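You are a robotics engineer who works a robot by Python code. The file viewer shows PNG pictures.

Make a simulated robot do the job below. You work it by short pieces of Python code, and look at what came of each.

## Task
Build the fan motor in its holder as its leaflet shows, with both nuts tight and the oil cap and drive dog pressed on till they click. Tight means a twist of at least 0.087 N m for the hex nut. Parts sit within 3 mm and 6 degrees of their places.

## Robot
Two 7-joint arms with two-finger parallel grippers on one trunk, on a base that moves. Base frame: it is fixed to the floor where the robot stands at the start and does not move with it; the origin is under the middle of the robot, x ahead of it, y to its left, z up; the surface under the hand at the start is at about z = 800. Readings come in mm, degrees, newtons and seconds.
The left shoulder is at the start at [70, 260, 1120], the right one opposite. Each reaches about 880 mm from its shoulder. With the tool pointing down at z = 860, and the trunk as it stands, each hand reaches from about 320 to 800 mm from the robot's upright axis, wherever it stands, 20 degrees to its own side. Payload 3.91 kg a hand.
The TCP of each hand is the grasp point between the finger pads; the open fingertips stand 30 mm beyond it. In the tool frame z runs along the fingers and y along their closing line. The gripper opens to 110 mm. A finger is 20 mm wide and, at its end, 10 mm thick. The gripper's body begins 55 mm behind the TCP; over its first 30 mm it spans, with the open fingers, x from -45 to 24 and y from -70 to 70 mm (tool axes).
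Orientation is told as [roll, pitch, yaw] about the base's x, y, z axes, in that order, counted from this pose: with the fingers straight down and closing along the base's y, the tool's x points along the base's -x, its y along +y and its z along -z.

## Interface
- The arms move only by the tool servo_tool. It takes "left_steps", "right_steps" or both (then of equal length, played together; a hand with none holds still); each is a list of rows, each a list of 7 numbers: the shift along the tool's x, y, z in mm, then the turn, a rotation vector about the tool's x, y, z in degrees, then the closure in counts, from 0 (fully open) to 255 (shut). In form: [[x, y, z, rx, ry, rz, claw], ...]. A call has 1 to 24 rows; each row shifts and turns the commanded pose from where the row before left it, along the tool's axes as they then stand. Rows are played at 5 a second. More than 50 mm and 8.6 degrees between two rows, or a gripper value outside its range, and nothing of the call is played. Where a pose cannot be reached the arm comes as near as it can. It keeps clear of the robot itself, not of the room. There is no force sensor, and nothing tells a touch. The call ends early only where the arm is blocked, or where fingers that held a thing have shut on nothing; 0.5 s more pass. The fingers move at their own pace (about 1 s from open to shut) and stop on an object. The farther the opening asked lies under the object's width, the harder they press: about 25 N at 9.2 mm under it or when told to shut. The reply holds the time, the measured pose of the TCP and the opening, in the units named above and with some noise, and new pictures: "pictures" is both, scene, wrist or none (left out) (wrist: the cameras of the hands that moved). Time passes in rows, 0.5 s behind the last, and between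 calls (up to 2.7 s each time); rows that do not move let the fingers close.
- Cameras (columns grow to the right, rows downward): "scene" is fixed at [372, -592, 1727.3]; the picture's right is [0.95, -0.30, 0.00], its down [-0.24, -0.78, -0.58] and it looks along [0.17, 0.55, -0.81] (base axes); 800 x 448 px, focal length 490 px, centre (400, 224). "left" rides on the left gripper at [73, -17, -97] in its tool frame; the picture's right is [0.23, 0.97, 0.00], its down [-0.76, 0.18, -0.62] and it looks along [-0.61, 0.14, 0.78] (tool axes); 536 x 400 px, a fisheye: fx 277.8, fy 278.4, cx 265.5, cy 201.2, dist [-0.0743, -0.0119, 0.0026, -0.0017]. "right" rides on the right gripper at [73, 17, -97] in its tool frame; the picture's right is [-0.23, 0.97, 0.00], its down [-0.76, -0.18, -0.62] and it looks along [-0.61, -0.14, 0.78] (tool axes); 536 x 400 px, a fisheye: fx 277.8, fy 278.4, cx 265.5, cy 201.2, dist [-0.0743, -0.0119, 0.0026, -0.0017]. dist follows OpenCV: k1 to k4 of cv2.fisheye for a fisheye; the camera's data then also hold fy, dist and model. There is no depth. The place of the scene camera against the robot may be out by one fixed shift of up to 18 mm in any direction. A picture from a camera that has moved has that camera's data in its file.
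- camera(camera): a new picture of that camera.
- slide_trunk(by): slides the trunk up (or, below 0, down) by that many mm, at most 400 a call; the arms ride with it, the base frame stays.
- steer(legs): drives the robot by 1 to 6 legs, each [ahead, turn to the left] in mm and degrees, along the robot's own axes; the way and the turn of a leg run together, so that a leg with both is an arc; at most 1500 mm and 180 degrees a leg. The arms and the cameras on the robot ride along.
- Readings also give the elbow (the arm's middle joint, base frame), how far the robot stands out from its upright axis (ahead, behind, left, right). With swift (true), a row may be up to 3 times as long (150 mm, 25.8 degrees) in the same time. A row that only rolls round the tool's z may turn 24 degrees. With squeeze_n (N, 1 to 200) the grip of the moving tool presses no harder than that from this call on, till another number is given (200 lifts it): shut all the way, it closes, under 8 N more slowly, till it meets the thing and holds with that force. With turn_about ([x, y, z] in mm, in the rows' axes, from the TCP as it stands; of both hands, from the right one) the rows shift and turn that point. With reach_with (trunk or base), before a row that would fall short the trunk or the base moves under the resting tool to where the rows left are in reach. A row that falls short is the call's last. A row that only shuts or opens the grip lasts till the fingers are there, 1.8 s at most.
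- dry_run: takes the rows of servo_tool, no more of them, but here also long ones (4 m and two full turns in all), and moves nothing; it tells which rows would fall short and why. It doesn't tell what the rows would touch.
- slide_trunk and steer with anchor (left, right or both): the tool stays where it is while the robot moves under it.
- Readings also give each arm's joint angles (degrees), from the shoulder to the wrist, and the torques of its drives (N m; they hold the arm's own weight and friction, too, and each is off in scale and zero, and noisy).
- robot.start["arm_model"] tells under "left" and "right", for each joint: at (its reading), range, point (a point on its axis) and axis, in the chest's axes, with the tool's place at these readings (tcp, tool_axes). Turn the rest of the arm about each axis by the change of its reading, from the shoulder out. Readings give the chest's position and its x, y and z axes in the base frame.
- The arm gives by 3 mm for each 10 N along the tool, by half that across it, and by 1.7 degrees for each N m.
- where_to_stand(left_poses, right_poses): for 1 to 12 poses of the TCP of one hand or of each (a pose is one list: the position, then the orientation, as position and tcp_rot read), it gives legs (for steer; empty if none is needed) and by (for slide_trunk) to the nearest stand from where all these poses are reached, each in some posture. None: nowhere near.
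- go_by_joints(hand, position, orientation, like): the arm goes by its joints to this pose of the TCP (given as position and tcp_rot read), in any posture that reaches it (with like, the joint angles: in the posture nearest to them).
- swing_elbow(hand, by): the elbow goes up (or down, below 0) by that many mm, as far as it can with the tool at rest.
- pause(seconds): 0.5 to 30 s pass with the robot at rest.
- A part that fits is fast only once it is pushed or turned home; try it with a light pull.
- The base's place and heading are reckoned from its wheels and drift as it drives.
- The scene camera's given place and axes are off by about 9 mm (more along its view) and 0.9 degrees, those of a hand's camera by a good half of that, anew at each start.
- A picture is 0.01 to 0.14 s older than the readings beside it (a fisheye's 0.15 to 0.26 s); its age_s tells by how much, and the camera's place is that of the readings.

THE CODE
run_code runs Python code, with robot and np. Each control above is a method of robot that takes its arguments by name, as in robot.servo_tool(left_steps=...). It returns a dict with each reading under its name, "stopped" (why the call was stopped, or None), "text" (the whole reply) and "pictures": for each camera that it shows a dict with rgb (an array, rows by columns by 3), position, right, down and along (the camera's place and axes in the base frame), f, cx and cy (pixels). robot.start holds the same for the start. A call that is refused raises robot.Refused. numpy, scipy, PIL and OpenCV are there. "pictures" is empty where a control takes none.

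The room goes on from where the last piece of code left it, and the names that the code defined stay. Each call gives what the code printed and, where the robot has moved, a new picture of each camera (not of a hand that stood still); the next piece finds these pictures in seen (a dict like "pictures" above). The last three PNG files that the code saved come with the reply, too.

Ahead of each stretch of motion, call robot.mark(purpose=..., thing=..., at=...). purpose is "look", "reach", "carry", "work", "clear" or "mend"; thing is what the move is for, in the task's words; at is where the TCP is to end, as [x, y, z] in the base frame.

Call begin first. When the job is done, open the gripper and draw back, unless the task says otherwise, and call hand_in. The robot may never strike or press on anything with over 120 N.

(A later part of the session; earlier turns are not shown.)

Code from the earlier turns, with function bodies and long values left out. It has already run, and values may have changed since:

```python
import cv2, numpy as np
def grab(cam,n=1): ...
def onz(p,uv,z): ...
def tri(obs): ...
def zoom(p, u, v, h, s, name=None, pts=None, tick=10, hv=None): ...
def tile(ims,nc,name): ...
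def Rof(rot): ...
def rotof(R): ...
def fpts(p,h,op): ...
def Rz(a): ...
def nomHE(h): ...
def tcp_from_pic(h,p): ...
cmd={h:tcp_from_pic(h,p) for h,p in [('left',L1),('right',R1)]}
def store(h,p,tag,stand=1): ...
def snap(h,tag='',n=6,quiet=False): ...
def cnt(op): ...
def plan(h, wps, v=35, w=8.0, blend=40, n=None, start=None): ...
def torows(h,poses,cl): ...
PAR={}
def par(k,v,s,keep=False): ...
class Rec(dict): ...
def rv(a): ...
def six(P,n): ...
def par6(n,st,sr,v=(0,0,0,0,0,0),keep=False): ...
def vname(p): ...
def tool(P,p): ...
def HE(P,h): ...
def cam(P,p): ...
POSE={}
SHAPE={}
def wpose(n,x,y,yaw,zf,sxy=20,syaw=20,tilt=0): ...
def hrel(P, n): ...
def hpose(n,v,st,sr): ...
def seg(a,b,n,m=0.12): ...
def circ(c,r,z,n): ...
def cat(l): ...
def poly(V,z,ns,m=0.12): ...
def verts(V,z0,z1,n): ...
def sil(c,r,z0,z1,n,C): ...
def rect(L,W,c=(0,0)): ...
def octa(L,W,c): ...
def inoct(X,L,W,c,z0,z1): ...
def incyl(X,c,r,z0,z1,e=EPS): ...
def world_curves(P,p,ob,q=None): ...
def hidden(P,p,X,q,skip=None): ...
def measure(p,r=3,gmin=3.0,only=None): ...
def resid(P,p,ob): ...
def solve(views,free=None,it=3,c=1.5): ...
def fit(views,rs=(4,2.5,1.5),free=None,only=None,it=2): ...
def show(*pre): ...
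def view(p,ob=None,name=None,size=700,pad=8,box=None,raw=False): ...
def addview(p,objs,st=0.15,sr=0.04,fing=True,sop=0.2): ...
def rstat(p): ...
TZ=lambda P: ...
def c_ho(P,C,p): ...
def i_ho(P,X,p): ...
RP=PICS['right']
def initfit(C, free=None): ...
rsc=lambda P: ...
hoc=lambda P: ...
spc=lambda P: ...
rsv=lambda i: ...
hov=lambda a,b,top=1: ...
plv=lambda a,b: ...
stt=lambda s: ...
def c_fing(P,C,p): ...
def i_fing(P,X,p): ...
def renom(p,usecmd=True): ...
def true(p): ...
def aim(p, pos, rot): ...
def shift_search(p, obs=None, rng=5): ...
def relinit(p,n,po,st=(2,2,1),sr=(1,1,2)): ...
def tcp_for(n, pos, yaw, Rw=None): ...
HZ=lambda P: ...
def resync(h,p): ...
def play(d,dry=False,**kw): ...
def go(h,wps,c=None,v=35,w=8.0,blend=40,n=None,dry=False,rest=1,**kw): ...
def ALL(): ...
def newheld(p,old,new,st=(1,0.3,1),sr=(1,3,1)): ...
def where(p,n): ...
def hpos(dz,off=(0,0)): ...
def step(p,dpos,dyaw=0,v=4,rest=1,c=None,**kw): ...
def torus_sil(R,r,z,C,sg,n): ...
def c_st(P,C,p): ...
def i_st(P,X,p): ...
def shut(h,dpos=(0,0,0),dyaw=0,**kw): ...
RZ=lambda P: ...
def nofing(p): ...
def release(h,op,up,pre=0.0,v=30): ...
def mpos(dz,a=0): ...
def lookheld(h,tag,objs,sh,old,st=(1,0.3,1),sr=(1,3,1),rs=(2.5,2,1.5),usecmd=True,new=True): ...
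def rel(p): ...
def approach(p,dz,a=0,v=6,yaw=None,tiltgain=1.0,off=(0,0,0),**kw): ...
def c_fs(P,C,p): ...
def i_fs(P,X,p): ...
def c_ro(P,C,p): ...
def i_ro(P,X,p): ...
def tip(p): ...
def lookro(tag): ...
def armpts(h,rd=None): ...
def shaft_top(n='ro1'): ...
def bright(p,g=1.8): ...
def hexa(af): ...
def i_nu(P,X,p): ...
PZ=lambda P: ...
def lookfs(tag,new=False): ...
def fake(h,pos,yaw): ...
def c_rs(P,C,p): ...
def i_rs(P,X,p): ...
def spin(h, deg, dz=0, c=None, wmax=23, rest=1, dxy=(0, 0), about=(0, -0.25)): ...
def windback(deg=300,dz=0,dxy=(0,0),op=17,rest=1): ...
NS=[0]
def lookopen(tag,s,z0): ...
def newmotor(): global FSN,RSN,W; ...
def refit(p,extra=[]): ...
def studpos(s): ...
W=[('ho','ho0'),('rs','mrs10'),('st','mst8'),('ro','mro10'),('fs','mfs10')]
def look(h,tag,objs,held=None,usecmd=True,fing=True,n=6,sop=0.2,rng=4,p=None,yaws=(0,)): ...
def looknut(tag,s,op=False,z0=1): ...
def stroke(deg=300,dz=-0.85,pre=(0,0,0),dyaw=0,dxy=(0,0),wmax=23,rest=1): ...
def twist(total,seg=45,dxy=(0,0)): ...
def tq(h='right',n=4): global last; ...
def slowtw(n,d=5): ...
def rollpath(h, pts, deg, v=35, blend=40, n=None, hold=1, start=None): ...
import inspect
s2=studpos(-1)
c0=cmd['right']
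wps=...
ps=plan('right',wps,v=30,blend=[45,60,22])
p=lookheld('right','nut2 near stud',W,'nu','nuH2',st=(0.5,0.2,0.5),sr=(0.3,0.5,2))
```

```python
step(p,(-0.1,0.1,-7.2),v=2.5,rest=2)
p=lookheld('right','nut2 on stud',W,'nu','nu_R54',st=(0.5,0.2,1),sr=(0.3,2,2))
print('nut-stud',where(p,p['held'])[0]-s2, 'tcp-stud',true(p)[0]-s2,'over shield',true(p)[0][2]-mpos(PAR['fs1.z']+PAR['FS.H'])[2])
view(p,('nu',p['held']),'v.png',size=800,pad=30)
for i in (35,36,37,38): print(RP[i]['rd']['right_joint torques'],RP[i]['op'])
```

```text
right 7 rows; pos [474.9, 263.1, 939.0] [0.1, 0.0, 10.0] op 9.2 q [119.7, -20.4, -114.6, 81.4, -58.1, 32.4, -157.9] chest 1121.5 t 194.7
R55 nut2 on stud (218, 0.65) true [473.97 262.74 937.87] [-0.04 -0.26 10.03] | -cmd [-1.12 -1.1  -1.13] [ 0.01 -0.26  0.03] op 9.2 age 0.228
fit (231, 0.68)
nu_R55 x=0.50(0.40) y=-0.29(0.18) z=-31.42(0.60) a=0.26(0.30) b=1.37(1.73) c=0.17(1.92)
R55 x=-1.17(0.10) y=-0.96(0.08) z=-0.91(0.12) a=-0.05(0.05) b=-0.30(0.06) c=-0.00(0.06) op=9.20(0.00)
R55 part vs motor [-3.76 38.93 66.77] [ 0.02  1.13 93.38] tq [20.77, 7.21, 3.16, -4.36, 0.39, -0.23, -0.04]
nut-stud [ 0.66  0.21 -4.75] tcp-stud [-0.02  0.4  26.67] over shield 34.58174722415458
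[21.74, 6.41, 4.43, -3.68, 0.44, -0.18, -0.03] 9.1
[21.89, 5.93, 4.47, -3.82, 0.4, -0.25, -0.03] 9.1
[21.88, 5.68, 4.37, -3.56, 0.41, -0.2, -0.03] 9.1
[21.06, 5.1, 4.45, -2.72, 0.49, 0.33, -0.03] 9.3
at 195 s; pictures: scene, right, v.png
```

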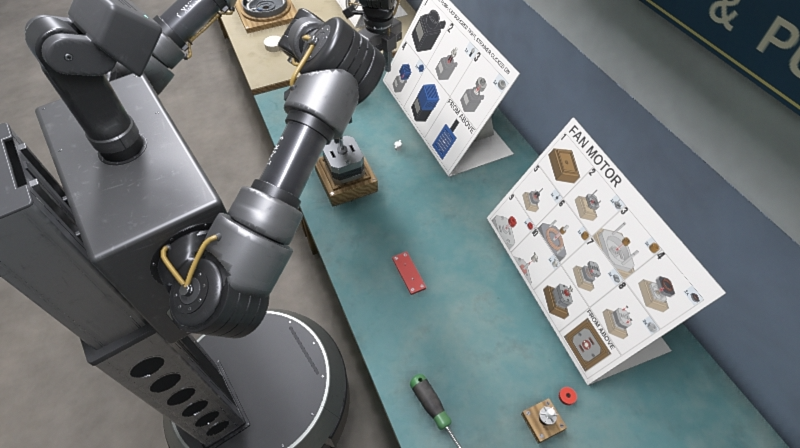

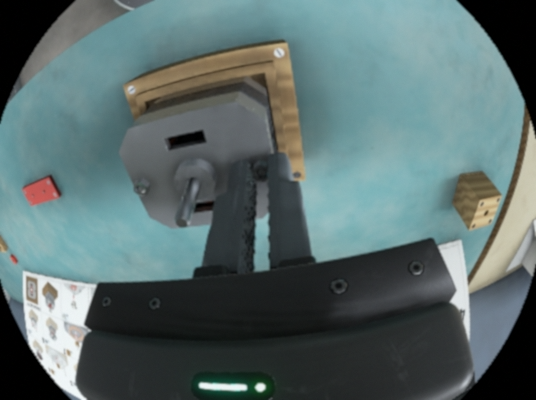

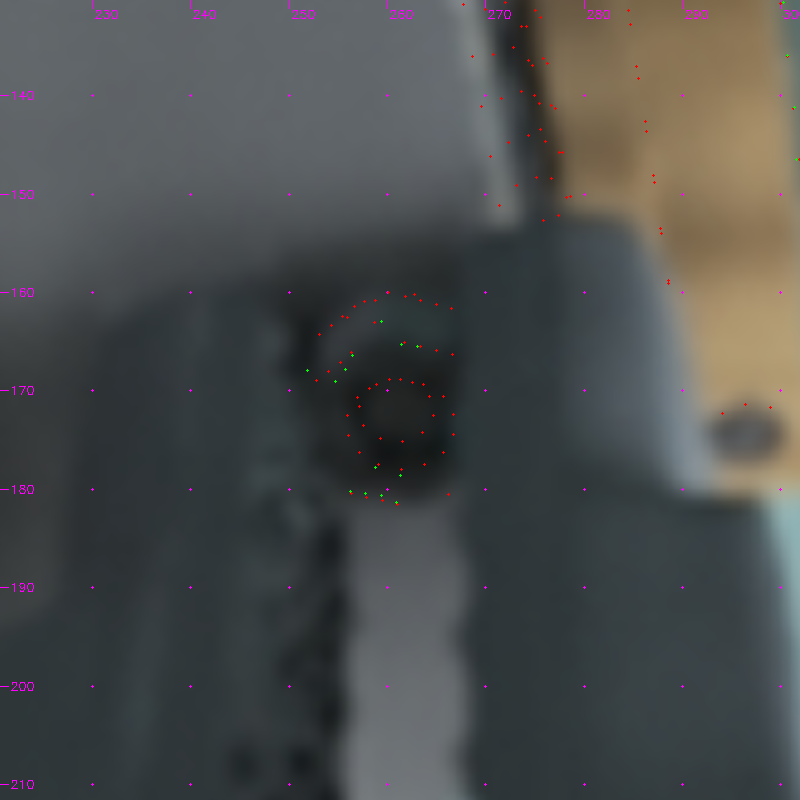

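```python
robot.mark(purpose='work',thing='second hex nut',at=[float(s2[0]),float(s2[1]),935.6])
step(p,(-0.1,-0.1,-1.3),v=2.5,rest=2)
p=lookheld('right','nut2 on stud2',W,'nu','nu_R54',st=(0.5,0.2,1),sr=(0.3,2,2))
print('nut-stud',where(p,p['held'])[0]-s2, 'tcp-stud',true(p)[0]-s2,'over shield',true(p)[0][2]-mpos(PAR['fs1.z']+PAR['FS.H'])[2])
```

```text
right 4 rows; pos [474.9, 263.1, 939.0] [0.1, 0.0, 10.0] op 9.2 q [119.7, -20.5, -114.6, 81.4, -58.1, 32.4, -157.9] chest 1121.5 t 195.6
R56 nut2 on stud2 (215, 0.7) true [473.99 262.75 937.82] [-0.04 -0.28 10.01] | -cmd [-1.   -1.    0.12] [ 0.01 -0.28  0.01] op 9.2 age 0.229
fit (229, 0.67)
nu_R56 x=0.46(0.39) y=-0.34(0.16) z=-31.35(0.59) a=0.28(0.30) b=1.57(1.70) c=0.46(1.66)
R56 x=-1.12(0.10) y=-0.92(0.08) z=-0.52(0.12) a=-0.05(0.05) b=-0.32(0.06) c=-0.02(0.06) op=9.20(0.00)
R56 part vs motor [-3.76 38.87 66.79] [ 0.01  1.31 93.65] tq [19.96, 6.69, 2.9, -3.52, 0.45, -0.34, 0.01]
nut-stud [ 0.66  0.16 -4.73] tcp-stud [-0.    0.4  26.62] over shield 34.535629324606475
at 196 s; pictures: scene
```

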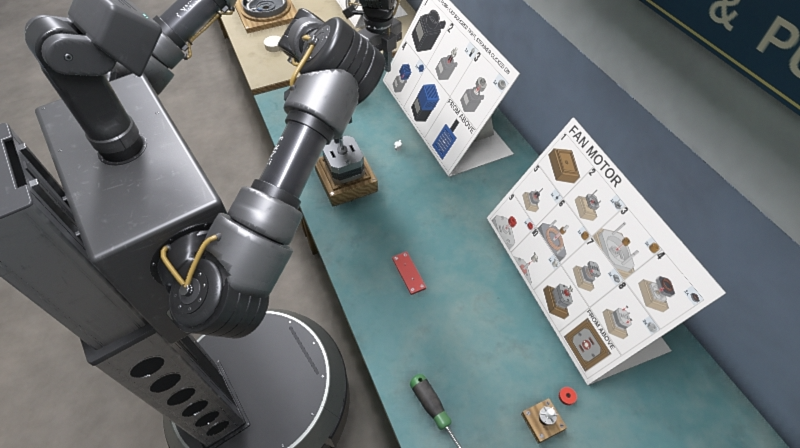

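```python
ps=spin('right',-320,dz=-0.4,dxy=(-0.2,-0.3),rest=2)
play({'right':(ps,255)})
p=looknut('nut2 turned 320',-1)
print(cmd['right'][0])
view(p,('fs','mfs10'),'v.png',size=800,pad=10)
```

```text
right 17 rows; pos [476.3, 263.6, 937.0] [0.4, -0.3, 49.7] op 9.5 q [111.5, -18.6, -103.1, 77.8, -73.9, 24.1, 155.0] chest 1121.8 t 199.1
R57 nut2 turned 320 (233, 0.59) true [473.77 262.73 937.05] [-0.13 -0.49 50.78] | -cmd [-1.03 -0.72 -0.25] [ 0.29 -0.41  0.78] op 9.5 age 0.233
tcp-stud [-0.23  0.38] over shield 33.76 tq [21.24, 6.16, 3.35, -3.32, -0.37, -0.2, 0.0]
[474.8  263.45 937.3 ]
at 199 s; pictures: scene, right, v.png
```

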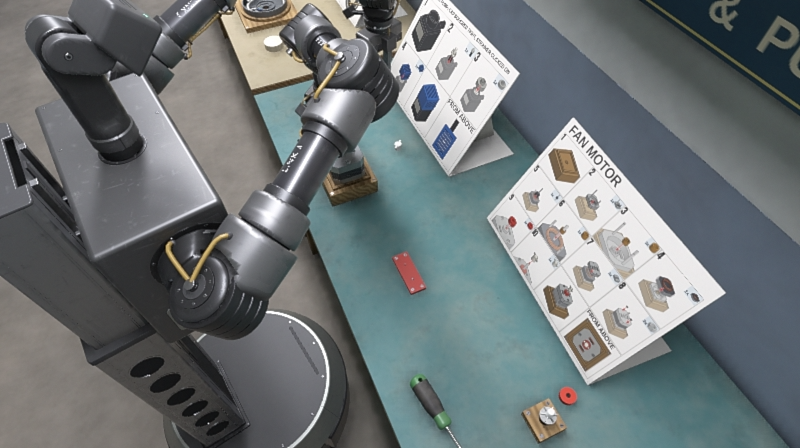

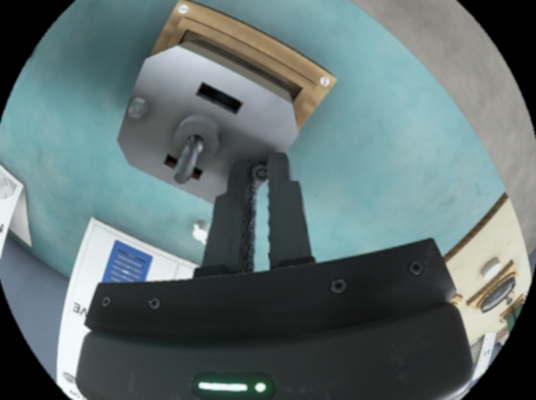

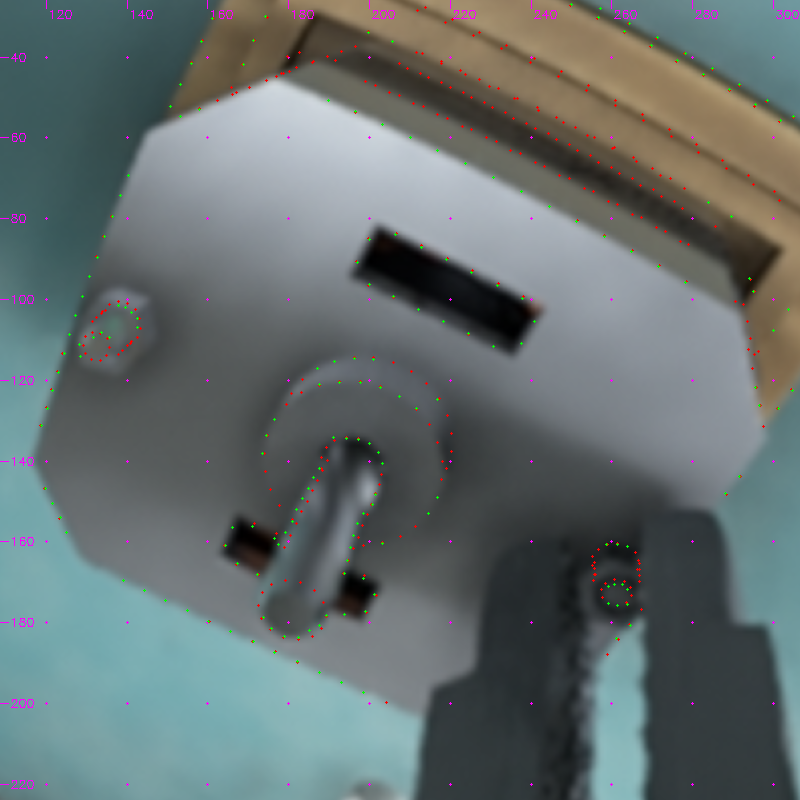

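```python
windback(300,dz=0.8,rest=2)
p=looknut('nut2 open',-1,op=True,z0=2.5)
print(cmd['right'][0])
view(p,('nu','nuO%d'%NS[0]),'v.png',size=700,pad=25)
```

```text
right 18 rows; pos [476.5, 262.8, 937.8] [0.0, 0.2, -9.9] op 17.1 q [121.4, -21.0, -117.3, 82.4, -53.9, 33.8, -135.8] chest 1122.0 t 203.1
R58 nut2 open (172, 0.78) true [473.93 263.74 937.06] [ -0.06  -0.15 -10.  ] | -cmd [-0.86  0.29 -1.04] [-0.09 -0.13  0.  ] op 17.1 age 0.237
fit (193, 0.76)
nuO5 x=474.21(0.34) y=262.62(0.24) c=-2.10(3.13) z=2.86(0.62)
tcp-stud [-0.06  1.39] over shield 33.78 tq [21.76, 8.44, 3.5, -4.66, 0.36, -0.14, 0.01]
[474.8  263.45 938.1 ]
at 203 s; pictures: scene, right, v.png
```

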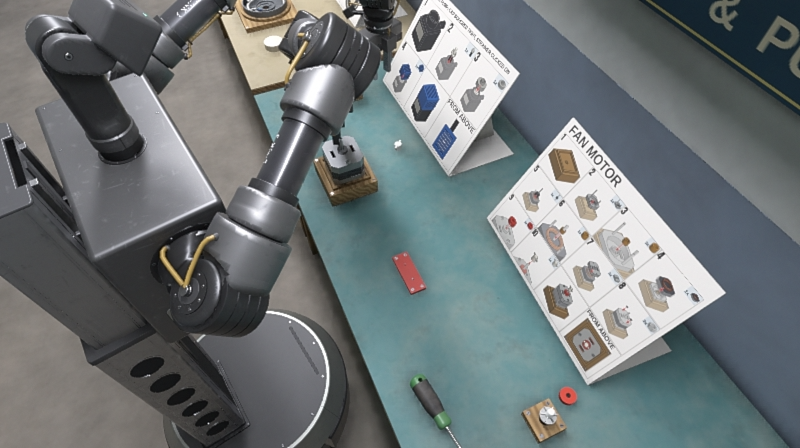

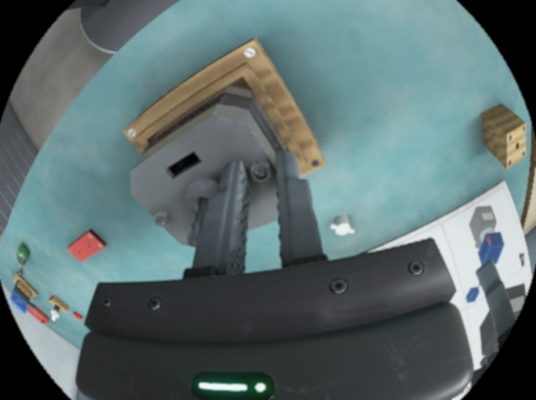

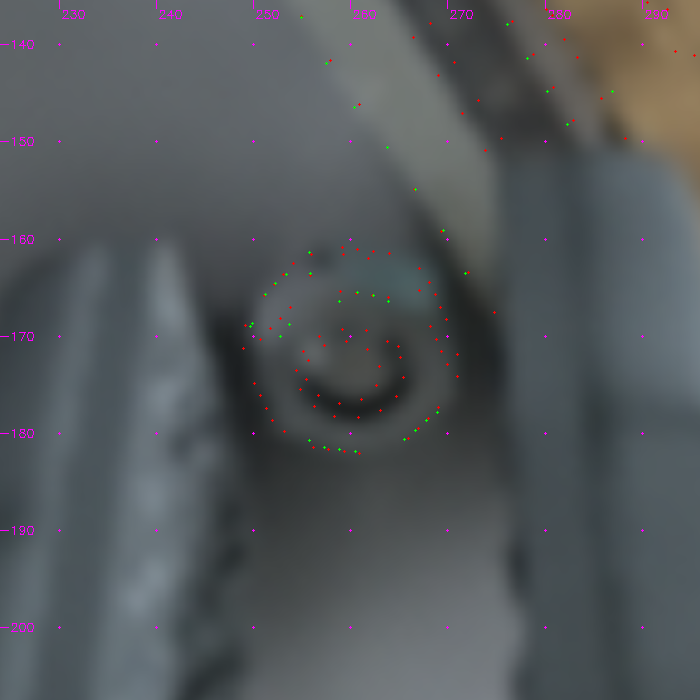

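```python
stroke(300,dz=-0.85,pre=(0,-0.8,0),dyaw=2,rest=2)
p=looknut('nut2 turned 620',-1)
print(cmd['right'][0])
```

```text
right 20 rows; pos [474.9, 264.0, 935.9] [0.2, -0.4, 51.7] op 9.1 q [112.5, -18.8, -104.4, 78.5, -72.2, 24.8, 153.9] chest 1120.9 t 207.4
R59 nut2 turned 620 (228, 0.74) true [473.69 262.49 936.74] [-0.1  -0.76 52.06] | -cmd [-1.11 -0.16 -0.51] [ 0.53 -0.54  0.06] op 9.1 age 0.209
tcp-stud [-0.31  0.14] over shield 33.46 tq [21.52, 5.92, 3.09, -2.51, -0.54, 0.19, 0.02]
[474.8  262.65 937.25]
at 207 s; pictures: scene, right
```

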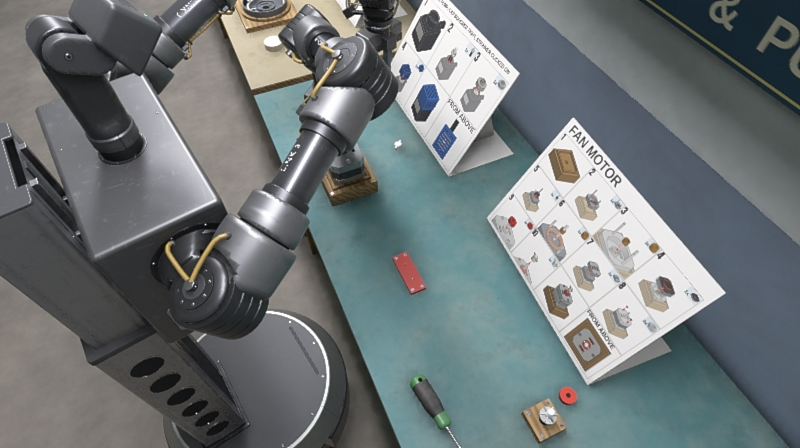

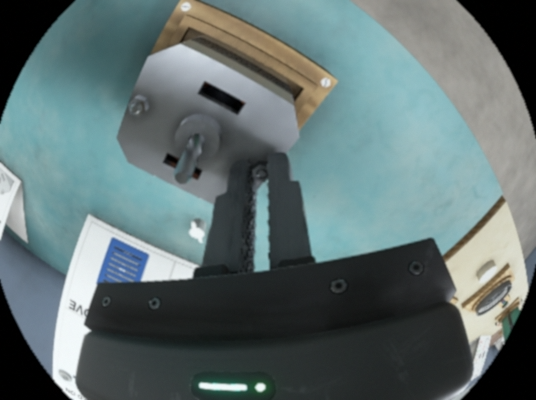

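```python
windback(300,dz=0.5,dxy=(0.1,0),rest=2)
p=looknut('nut2 open2',-1,op=True,z0=1.9)
d=p['d']; print(cmd['right'][0])
view(p,('nu','nuO%d'%NS[0]),'v.png',size=700,pad=25)
if np.linalg.norm(d[:2]-[0,0.4])<1.2 and 32.6<p['os']<34.6:
    stroke(300,dz=-0.85,rest=2)
    p=looknut('nut2 turned 920',-1)
```

```text
right 18 rows; pos [474.8, 263.0, 937.0] [0.1, 0.0, -8.1] op 17.0 q [121.1, -20.8, -117.1, 82.5, -54.2, 33.4, -137.8] chest 1121.3 t 211.7
R60 nut2 open2 (194, 0.77) true [473.37 262.22 936.19] [ 0.09 -0.32 -7.86] | -cmd [-1.53 -0.43 -1.56] [ 0.05 -0.33  0.14] op 17.0 age 0.214
fit (212, 0.7)
nuO6 x=474.30(0.35) y=262.70(0.24) c=-8.43(2.30) z=2.76(0.63)
tcp-stud [-0.63 -0.13] over shield 32.90 tq [20.93, 7.72, 3.19, -4.71, 0.49, -0.15, 0.0]
[474.9  262.65 937.75]
right 19 rows; pos [474.6, 264.7, 935.1] [0.1, -0.4, 51.6] op 9.3 q [112.8, -18.9, -105.1, 78.6, -71.4, 25.2, 154.4] chest 1120.5 t 216.1
R61 nut2 turned 920 (236, 0.76) true [473.77 262.65 934.97] [-0.17 -0.63 51.93] | -cmd [-1.13  0.01 -1.93] [ 0.39 -0.52 -0.07] op 9.3 age 0.219
tcp-stud [-0.23  0.31] over shield 31.68 tq [21.58, 6.44, 3.66, -2.57, -0.58, 0.24, 0.02]
at 216 s; pictures: scene, v.png
```

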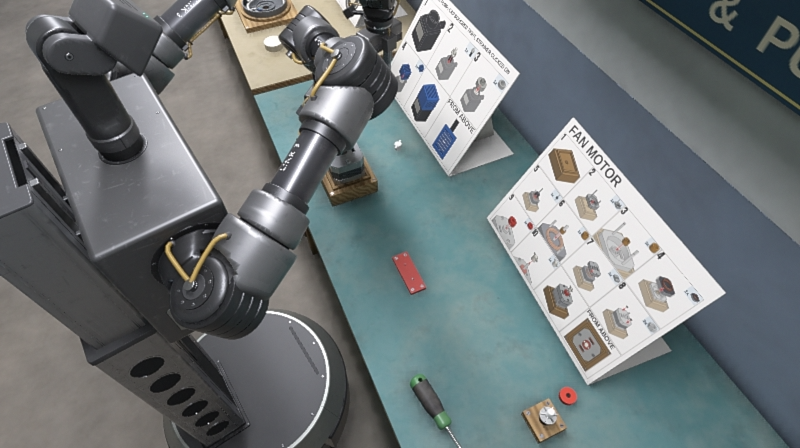

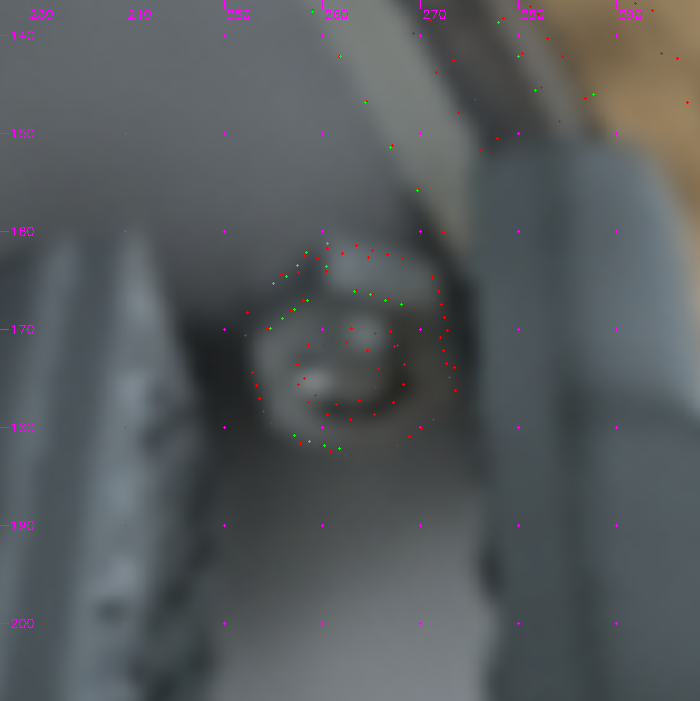

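```python
windback(300,dz=1.7,dxy=(0.3,0.1),rest=2)
p=looknut('nut2 open3',-1,op=True,z0=1.3)
d=p['d']; print(cmd['right'][0]); show('nuO2','nuO3','nuO4')
a=view(p,('nu','nuO%d'%NS[0]),None,size=600,pad=15)
b=view(RP[45],('nu','nuO2'),None,size=600,pad=15)
tile([a,b],2,'v.png')
```

```text
right 18 rows; pos [475.5, 262.0, 934.9] [0.0, 0.0, -7.9] op 17.3 q [120.9, -20.8, -116.6, 82.4, -55.0, 33.3, -138.3] chest 1120.4 t 220.3
R62 nut2 open3 (196, 0.73) true [473.64 262.29 936.08] [-0.01 -0.33 -7.88] | -cmd [-1.56 -0.45 -2.52] [-0.06 -0.32  0.12] op 17.3 age 0.223
fit (219, 0.67)
nuO7 x=474.33(0.35) y=262.95(0.22) c=-8.12(2.38) z=1.73(0.63)
tcp-stud [-0.36 -0.05] over shield 32.80 tq [21.67, 7.56, 3.43, -4.61, 0.34, -0.16, -0.03]
[475.2  262.75 938.6 ]
nuO2 x=483.13(0.35) y=185.00(0.23) c=-12.21(2.32) z=1.78(0.63)
nuO3 x=483.14(0.35) y=184.99(0.23) c=-11.45(3.89) z=1.05(0.62)
nuO4 x=482.91(0.24) y=184.99(0.35) c=99.61(3.02) z=1.04(0.69)
at 220 s; pictures: scene, right, v.png
```

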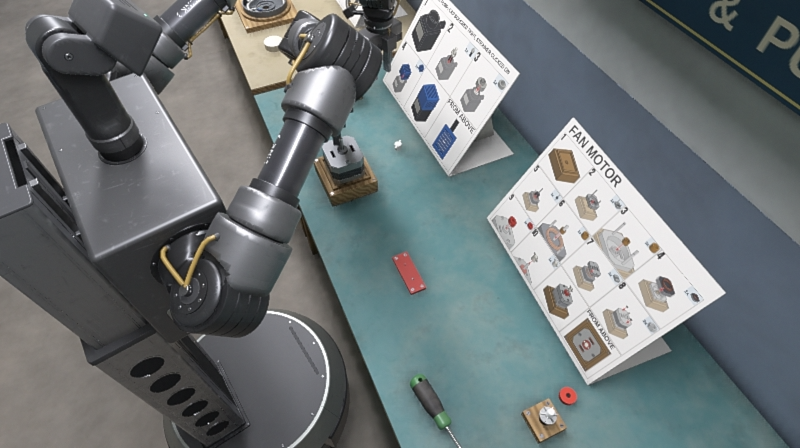

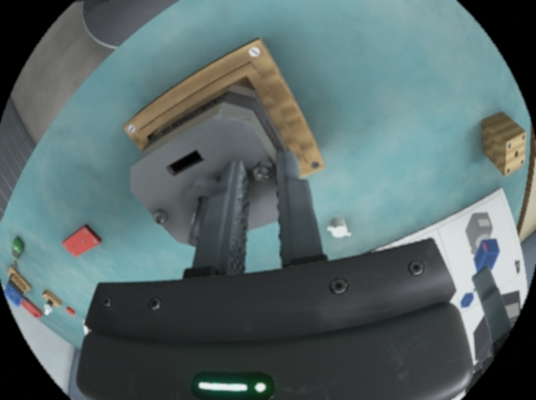

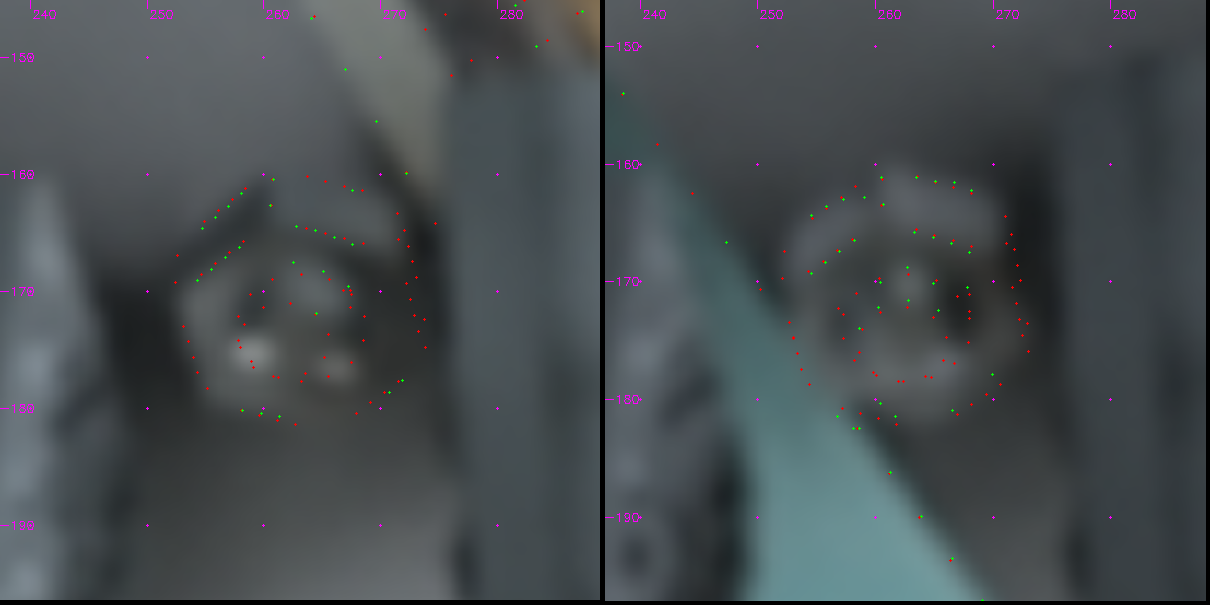

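```python
stroke(300,dz=-0.7,pre=(0.1,0.1,0.5),rest=2)
p=looknut('nut2 turned 1220',-1)
print(cmd['right'][0])
```

```text
right 20 rows; pos [474.0, 263.4, 936.4] [0.3, -0.2, 51.7] op 9.3 q [111.9, -18.8, -103.8, 78.0, -73.2, 24.5, 153.4] chest 1120.5 t 224.8
R63 nut2 turned 1220 (190, 0.79) true [473.67 262.34 936.29] [ 0.06 -0.36 52.47] | -cmd [-1.63 -0.5  -2.11] [ 0.33 -0.17  0.47] op 9.3 age 0.228
tcp-stud [-0.33 -0.  ] over shield 33.01 tq [22.98, 6.45, 4.1, -2.79, -0.15, -0.16, -0.05]
[475.3  262.85 938.4 ]
at 225 s; pictures: scene, right
```

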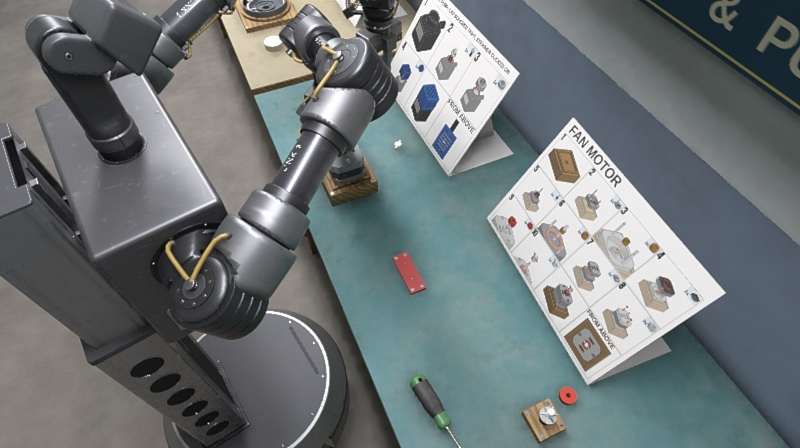

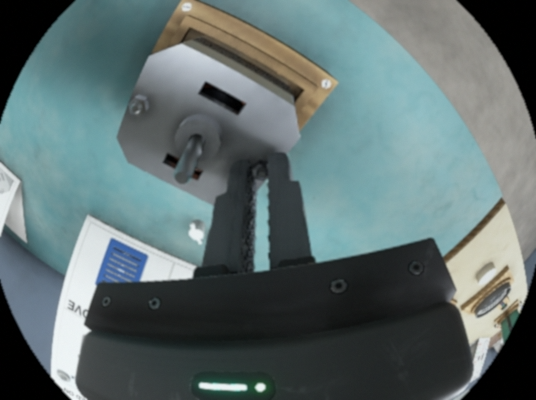

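```python
windback(300,dz=0.3,dxy=(0.2,0.0),rest=2)
p=looknut('nut2 open4',-1,op=True,z0=0.8)
d=p['d']; print(cmd['right'][0])
a=view(p,('nu','nuO%d'%NS[0]),None,size=600,pad=15)
b=view(RP[47],('nu','nuO3'),None,size=600,pad=15)
tile([a,b],2,'v.png')
```

```text
right 18 rows; pos [476.3, 264.3, 936.2] [0.1, 0.1, -8.1] op 17.1 q [121.1, -20.8, -116.9, 82.5, -54.4, 33.4, -137.9] chest 1119.9 t 228.8
R64 nut2 open4 (190, 0.83) true [474.12 262.23 936.35] [ 0.13 -0.32 -8.  ] | -cmd [-1.38 -0.62 -2.35] [ 0.09 -0.34 -0.  ] op 17.1 age 0.233
fit (216, 0.8)
nuO8 x=474.19(0.35) y=262.52(0.25) c=-12.69(2.44) z=0.83(0.62)
tcp-stud [ 0.12 -0.12] over shield 33.07 tq [21.01, 7.74, 3.32, -4.85, 0.44, -0.14, 0.05]
[475.5  262.85 938.7 ]
at 229 s; pictures: scene, right, v.png
```

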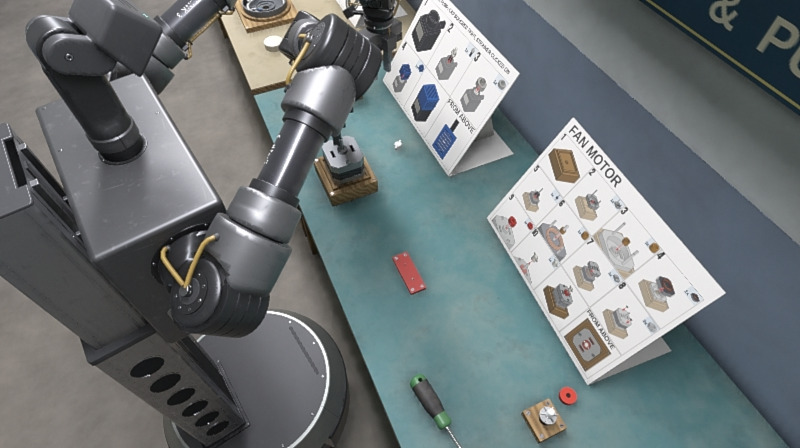

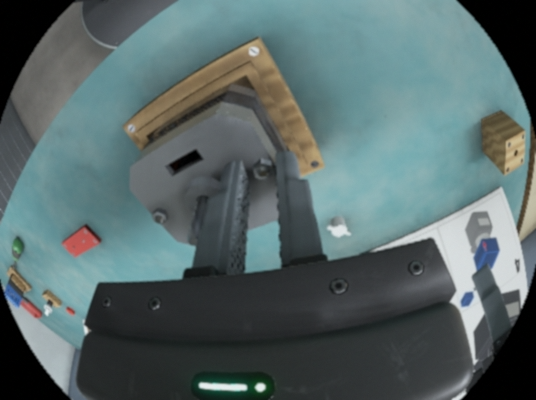

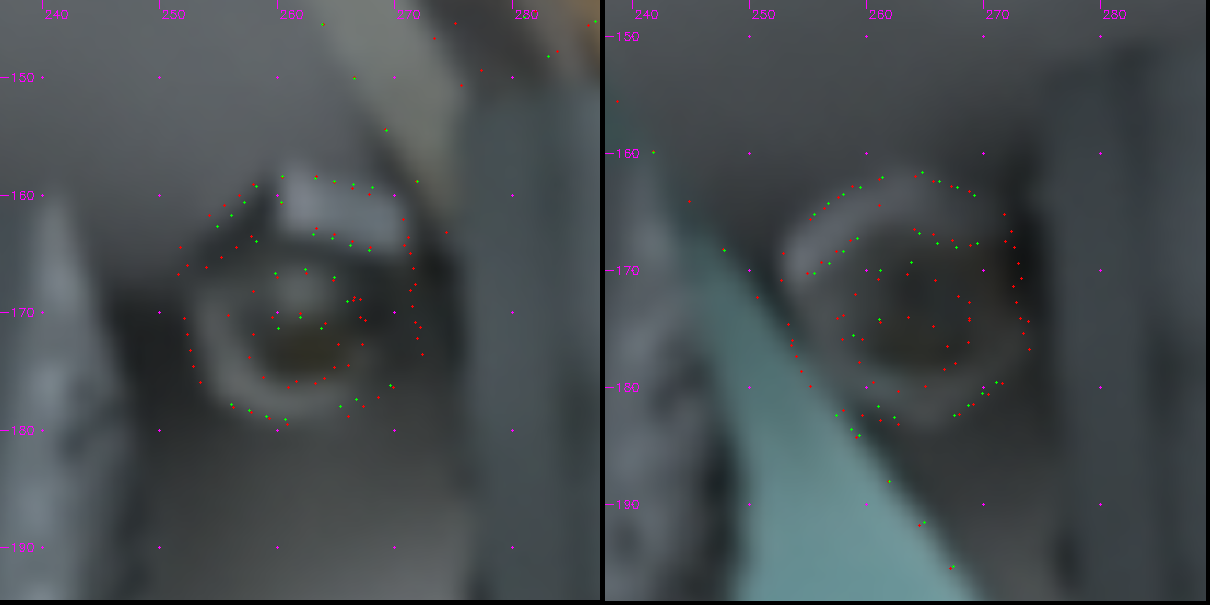

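```python
r=stroke(140,dz=-0.4,rest=0)
print(r['right_opening'],r['right_joint torques'])
if r['right_opening']<9.65:
    print(twist(165,seg=28))
p=looknut('nut2 twisted',-1)
```

```text
right 10 rows; pos [474.9, 263.0, 936.6] [-0.2, 0.0, -148.3] op 9.2 q [113.5, -19.0, -106.2, 78.9, -70.1, 26.3, -5.2] chest 1120.3 t 231.4
9.2 [23.52, 7.91, 3.39, -4.22, -0.02, -0.76, -0.02]
right 3 rows; pos [475.0, 263.2, 936.5] [-0.3, -0.4, -176.5] op 9.2 q [112.0, -18.8, -104.1, 78.1, -72.7, 24.8, 21.8] chest 1120.7 t 232.4
   turned 28 op 9.2 tq [23.16, 7.84, 4.11, -4.46, -0.06, -0.91, -0.06] yaw err -0.5
right 3 rows; pos [475.0, 263.5, 936.5] [-0.2, -0.4, 155.5] op 9.2 q [113.2, -18.8, -105.7, 78.9, -70.5, 26.0, 50.7] chest 1120.3 t 233.4
   turned 56 op 9.2 tq [22.42, 7.98, 3.41, -3.68, -0.65, -0.49, 0.03] yaw err -0.5
right 3 rows; pos [473.3, 263.1, 936.3] [-0.1, -0.4, 127.9] op 9.2 q [112.3, -18.7, -104.6, 78.5, -72.0, 25.0, 77.7] chest 1120.9 t 234.3
   turned 84 op 9.2 tq [23.07, 8.64, 2.95, -3.97, -0.85, -0.8, 0.02] yaw err -0.1
right 3 rows; pos [473.6, 262.7, 936.2] [0.1, -0.4, 99.7] op 9.8 q [113.7, -18.9, -106.5, 79.1, -69.5, 26.5, 107.0] chest 1120.1 t 235.2
   turned 112 op 9.8 tq [23.21, 7.1, 3.56, -4.35, -0.19, -0.4, 0.17] yaw err -0.3
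112
R65 nut2 twisted (198, 0.85) true [474.16 261.49 935.78] [ -0.19  -0.35 101.74] | -cmd [-1.34 -1.35 -2.21] [ 0.38 -0.12  1.74] op 9.8 age 0.207
tcp-stud [ 0.16 -0.85] over shield 32.50 tq [23.21, 7.1, 3.56, -4.35, -0.19, -0.4, 0.17]
at 235 s; pictures: scene, right
```

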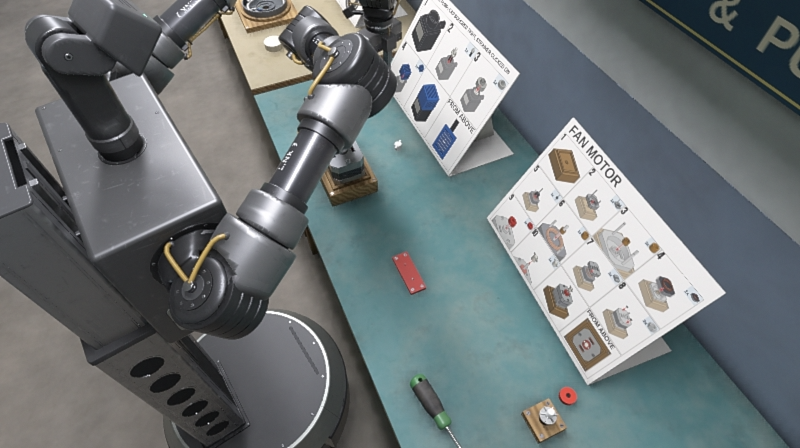

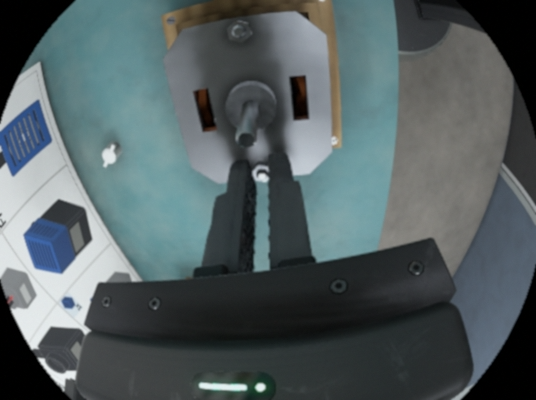

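```python
m=tq('right',4); print('twist',m[6]+0.031)
a=view(p,('nu','nuO8'),None,size=600,pad=15,raw=True)
tile([a],1,'v.png')
```

```text
j7 [0.07 0.05 0.07 0.03] mean [23.03  7.71  3.7  -4.22 -0.2  -0.58  0.06  9.8 ]
twist 0.086
Traceback (most recent call last):
  File "code112", line 2, in <module>
    a=view(p,('nu','nuO8'),None,size=600,pad=15,raw=True)
ValueError: need at least one array to concatenate
at 237 s; pictures: scene
```

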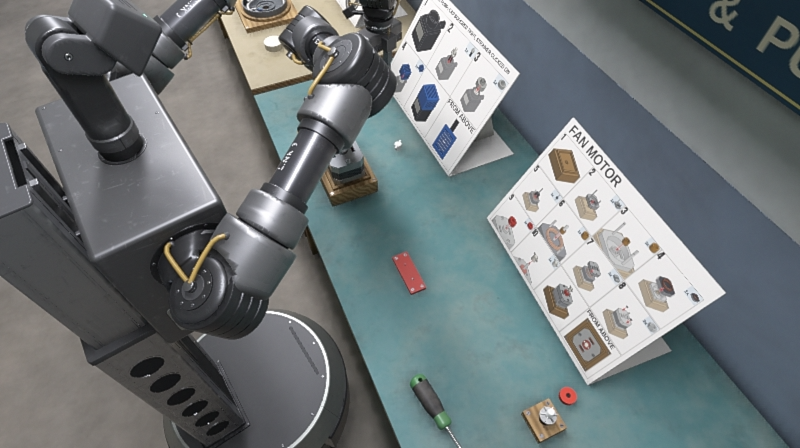

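```python
slowtw(1,6)
p=looknut('nut2 seated',-1)
```

```text
right 2 rows; pos [475.2, 263.2, 934.6] [0.3, -0.4, 94.0] op 10.0 q [113.0, -18.7, -105.6, 78.9, -70.7, 25.8, 112.2] chest 1120.1 t 238.1
   twist 6 op 10.0 j7 torque 0.15
R66 nut2 seated (195, 0.76) true [474.03 260.86 935.67] [ 0.08 -0.43 94.58] | -cmd [-1.47 -1.99 -2.32] [0.43 0.12 0.58] op 10.0 age 0.227
tcp-stud [ 0.03 -1.49] over shield 32.39 tq [23.07, 8.11, 3.88, -4.07, -0.08, -0.77, 0.12]
at 238 s; pictures: scene, right
```

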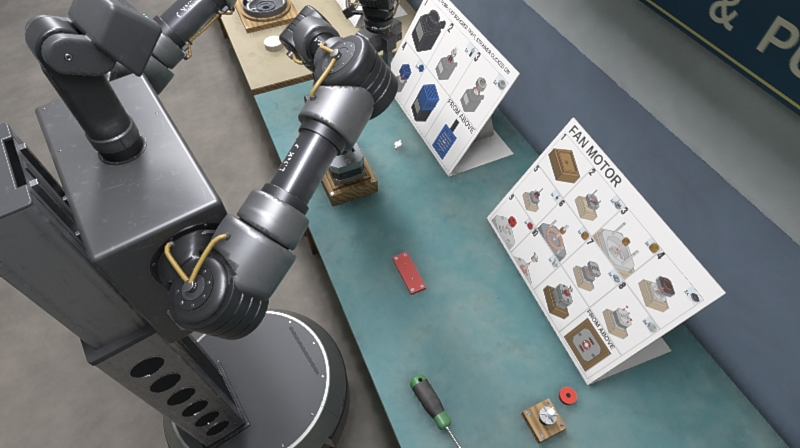

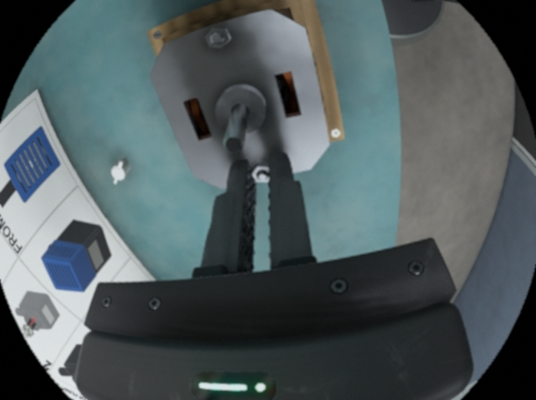

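```python
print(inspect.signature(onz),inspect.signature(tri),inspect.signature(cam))
sc=grab('scene',6)
for uv in [(487,218),(588,385),(568,396),(521,409),(552,398),(566,428),(537,442)]:
    print(uv,onz(sc,uv,800))
a=zoom(sc,560,405,60,7,hv=42)
p13=RP[13]
b=view(p13,('oc','oc0'),None,size=600,pad=45,raw=True)
tile([a,b],2,'v.png')
show('OC')
```

```text
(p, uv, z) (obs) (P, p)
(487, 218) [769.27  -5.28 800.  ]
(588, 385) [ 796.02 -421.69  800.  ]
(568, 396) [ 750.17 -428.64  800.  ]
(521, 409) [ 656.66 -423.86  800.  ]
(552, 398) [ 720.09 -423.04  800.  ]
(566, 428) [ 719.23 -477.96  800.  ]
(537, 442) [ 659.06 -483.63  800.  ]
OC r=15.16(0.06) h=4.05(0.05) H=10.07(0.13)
at 238 s; pictures: v.png
```

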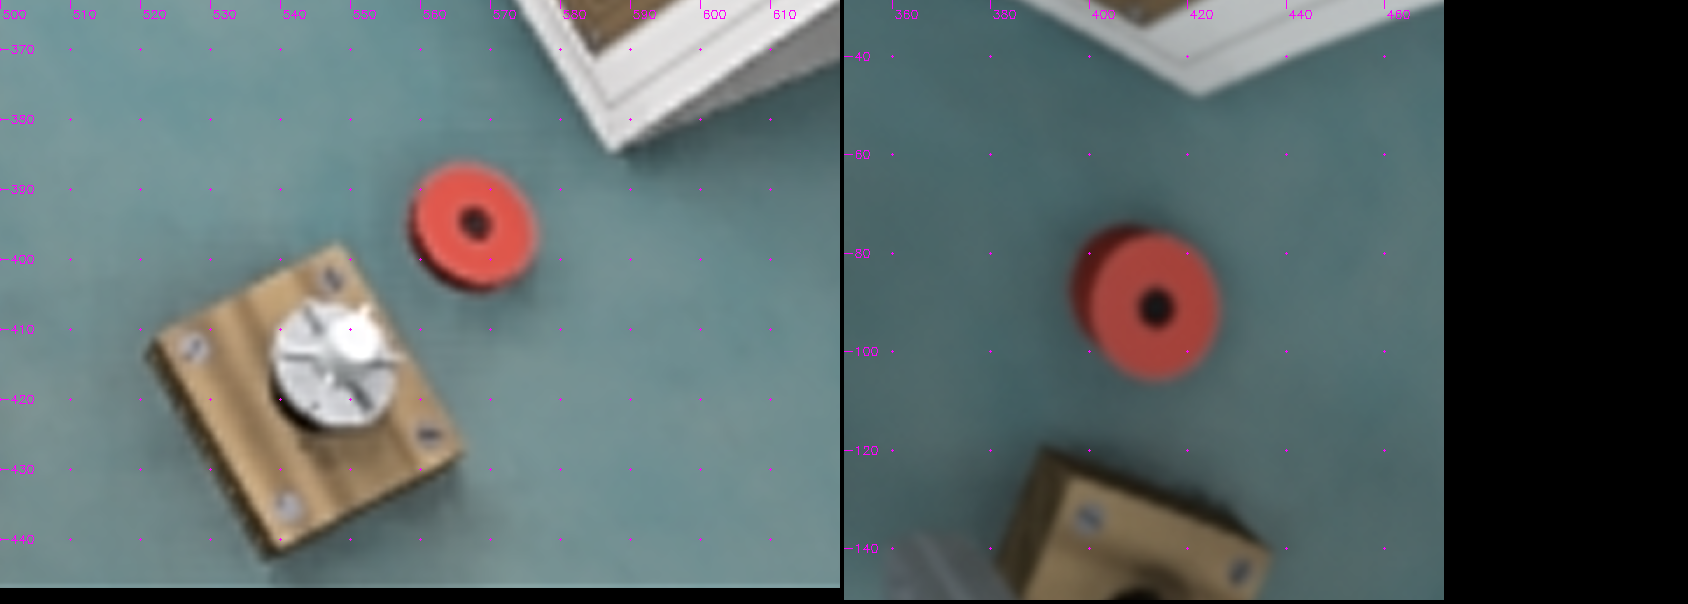

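```python
c_=onz(sc,(588,385),800)
for z in (950,1000,1030,1060): print(z,onz(sc,(724,293),z),np.linalg.norm(onz(sc,(724,293),z)-c_))
oc=np.array([PAR['oc0.x'],PAR['oc0.y'],POSE['oc0'](PAR,None)[0][2]]); print(oc)
c0=cmd['right']
wps=[(c0[0]+[0,0,75],c0[1]),([oc[0]-25,oc[1]+60,965],[0,0,35]),([oc[0]-1,oc[1],905],[0,0,30])]
ps=plan('right',wps,v=42,blend=[22,45])
print(len(ps),[ (np.round(a).tolist(),round(rotof(b)[2])) for a,b in ps])
play({'right':([c0]+ps,[cnt(18)]*4+[cnt(46)])},dry=True)
```

```text
950 [1039.87 -377.3   950.  ] 289.710670303311
1000 [ 996.91 -391.11 1000.  ] 285.1159034451722
1030 [ 971.14 -399.39 1030.  ] 289.9329547174867
1060 [ 945.36 -407.67 1060.  ] 300.16199839597607
[ 740.44 -420.91  799.63]
22 [([475.0, 263.0, 952.0], 94), ([475.0, 263.0, 979.0], 94), ([481.0, 248.0, 1011.0], 93), ([496.0, 210.0, 1009.0], 89), ([511.0, 171.0, 1006.0], 85), ([525.0, 133.0, 1003.0], 82), ([540.0, 95.0, 1000.0], 78), ([555.0, 57.0, 997.0], 75), ([569.0, 19.0, 994.0], 71), ([584.0, -20.0, 991.0], 67), ([599.0, -58.0, 988.0], 64), ([614.0, -96.0, 985.0], 60), ([628.0, -134.0, 982.0], 56), ([643.0, -172.0, 980.0], 53), ([658.0, -211.0, 977.0], 49), ([672.0, -249.0, 974.0], 46), ([687.0, -287.0, 971.0], 42), ([702.0, -325.0, 968.0], 38), ([716.0, -362.0, 956.0], 35), ([728.0, -393.0, 933.0], 32), ([736.0, -412.0, 914.0], 31), ([739.0, -421.0, 905.0], 30)]
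23 rows: every row is in reach
at 238 s; pictures: scene
```

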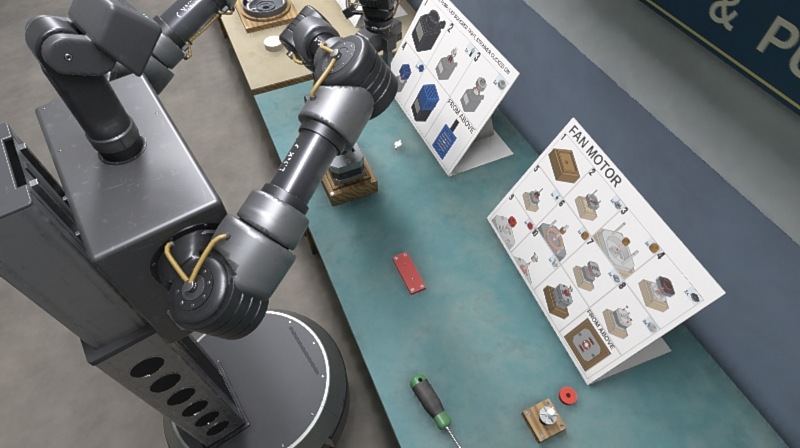

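```python
robot.mark(purpose='clear',thing='second hex nut',at=[float(x) for x in c0[0]])
play({'right':([c0],cnt(18))})
robot.mark(purpose='reach',thing='oil cap',at=[float(oc[0]),float(oc[1]),834.0])
play({'right':(ps+[ps[-1]]*2,[cnt(18)]*3+[cnt(46)])})
p=snap('right','over oc',6); renom(p,True)
addview(p,[('oc','oc0')],[0.7,0.7,1.3],[0.12,0.12,0.12],fing=True,sop=0.2)
measure(p,2)
view(p,('oc','oc0'),'v.png',size=700,pad=30)
```

```text
right 1 rows; pos [478.1, 263.1, 936.0] [-0.2, -0.3, 93.9] op 18.2 q [113.2, -18.9, -105.7, 78.8, -70.9, 25.6, 112.4] chest 1120.0 t 238.6
right 24 rows; pos [738.4, -422.7, 901.4] [0.0, 0.0, 29.9] op 45.5 q [121.5, 58.0, -139.4, 73.0, -73.6, 21.6, 88.4] chest 1120.1 t 243.6
R67 over oc tcp [ 738.22 -421.34  902.23] [-0.21  0.03 29.85] | err [-1.22 -0.43 -2.77] [-0.2  -0.08 -0.15] op 45.5
at 244 s; pictures: scene, right, v.png
```

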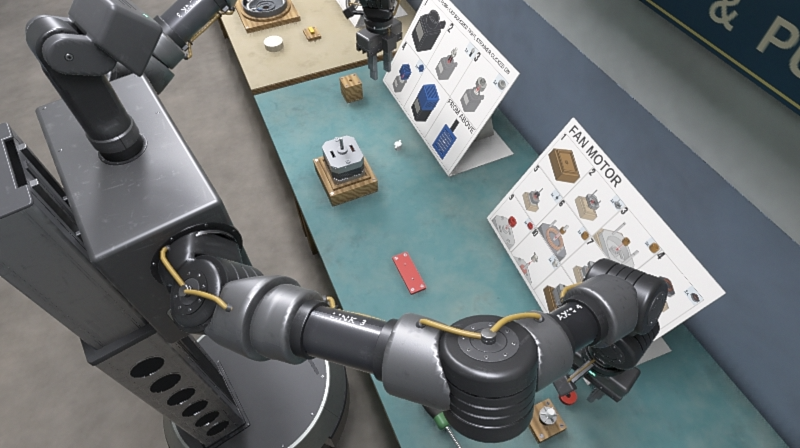

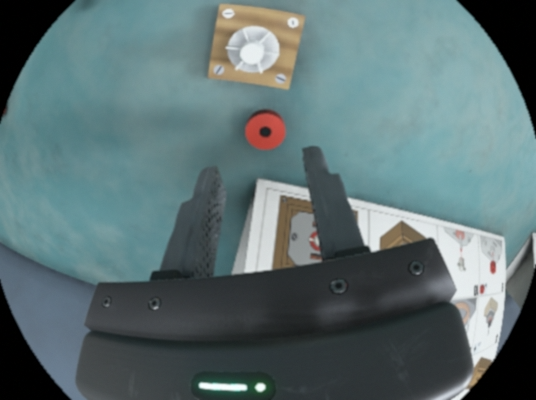

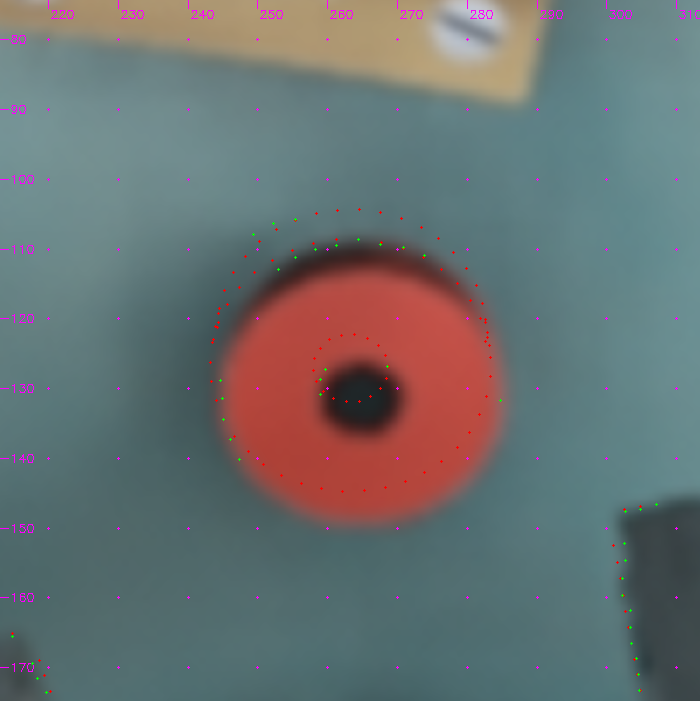

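```python
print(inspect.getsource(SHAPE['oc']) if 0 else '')
zt=oc[2]
wpose('oc1',oc[0]+2.5,oc[1]+3,0,lambda P:zt,sxy=5,syaw=0.001)
p['objs']=[('oc','oc1') if o[1]=='oc0' else o for o in p['objs']]; p['M']={}
fit([p],(3,2,1.5),free=lambda k:k.startswith(('oc1.','R67.')))
show('oc1','R67'); print(true(p)[0],p['cmd'][0])
view(p,('oc','oc1'),'v.png',size=700,pad=15)
```

```text
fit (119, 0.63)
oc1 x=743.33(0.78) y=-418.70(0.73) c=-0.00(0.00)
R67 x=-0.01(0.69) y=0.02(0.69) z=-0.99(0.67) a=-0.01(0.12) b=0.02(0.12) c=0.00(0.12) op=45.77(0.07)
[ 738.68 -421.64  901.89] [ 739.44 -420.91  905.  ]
at 244 s; pictures: v.png
```

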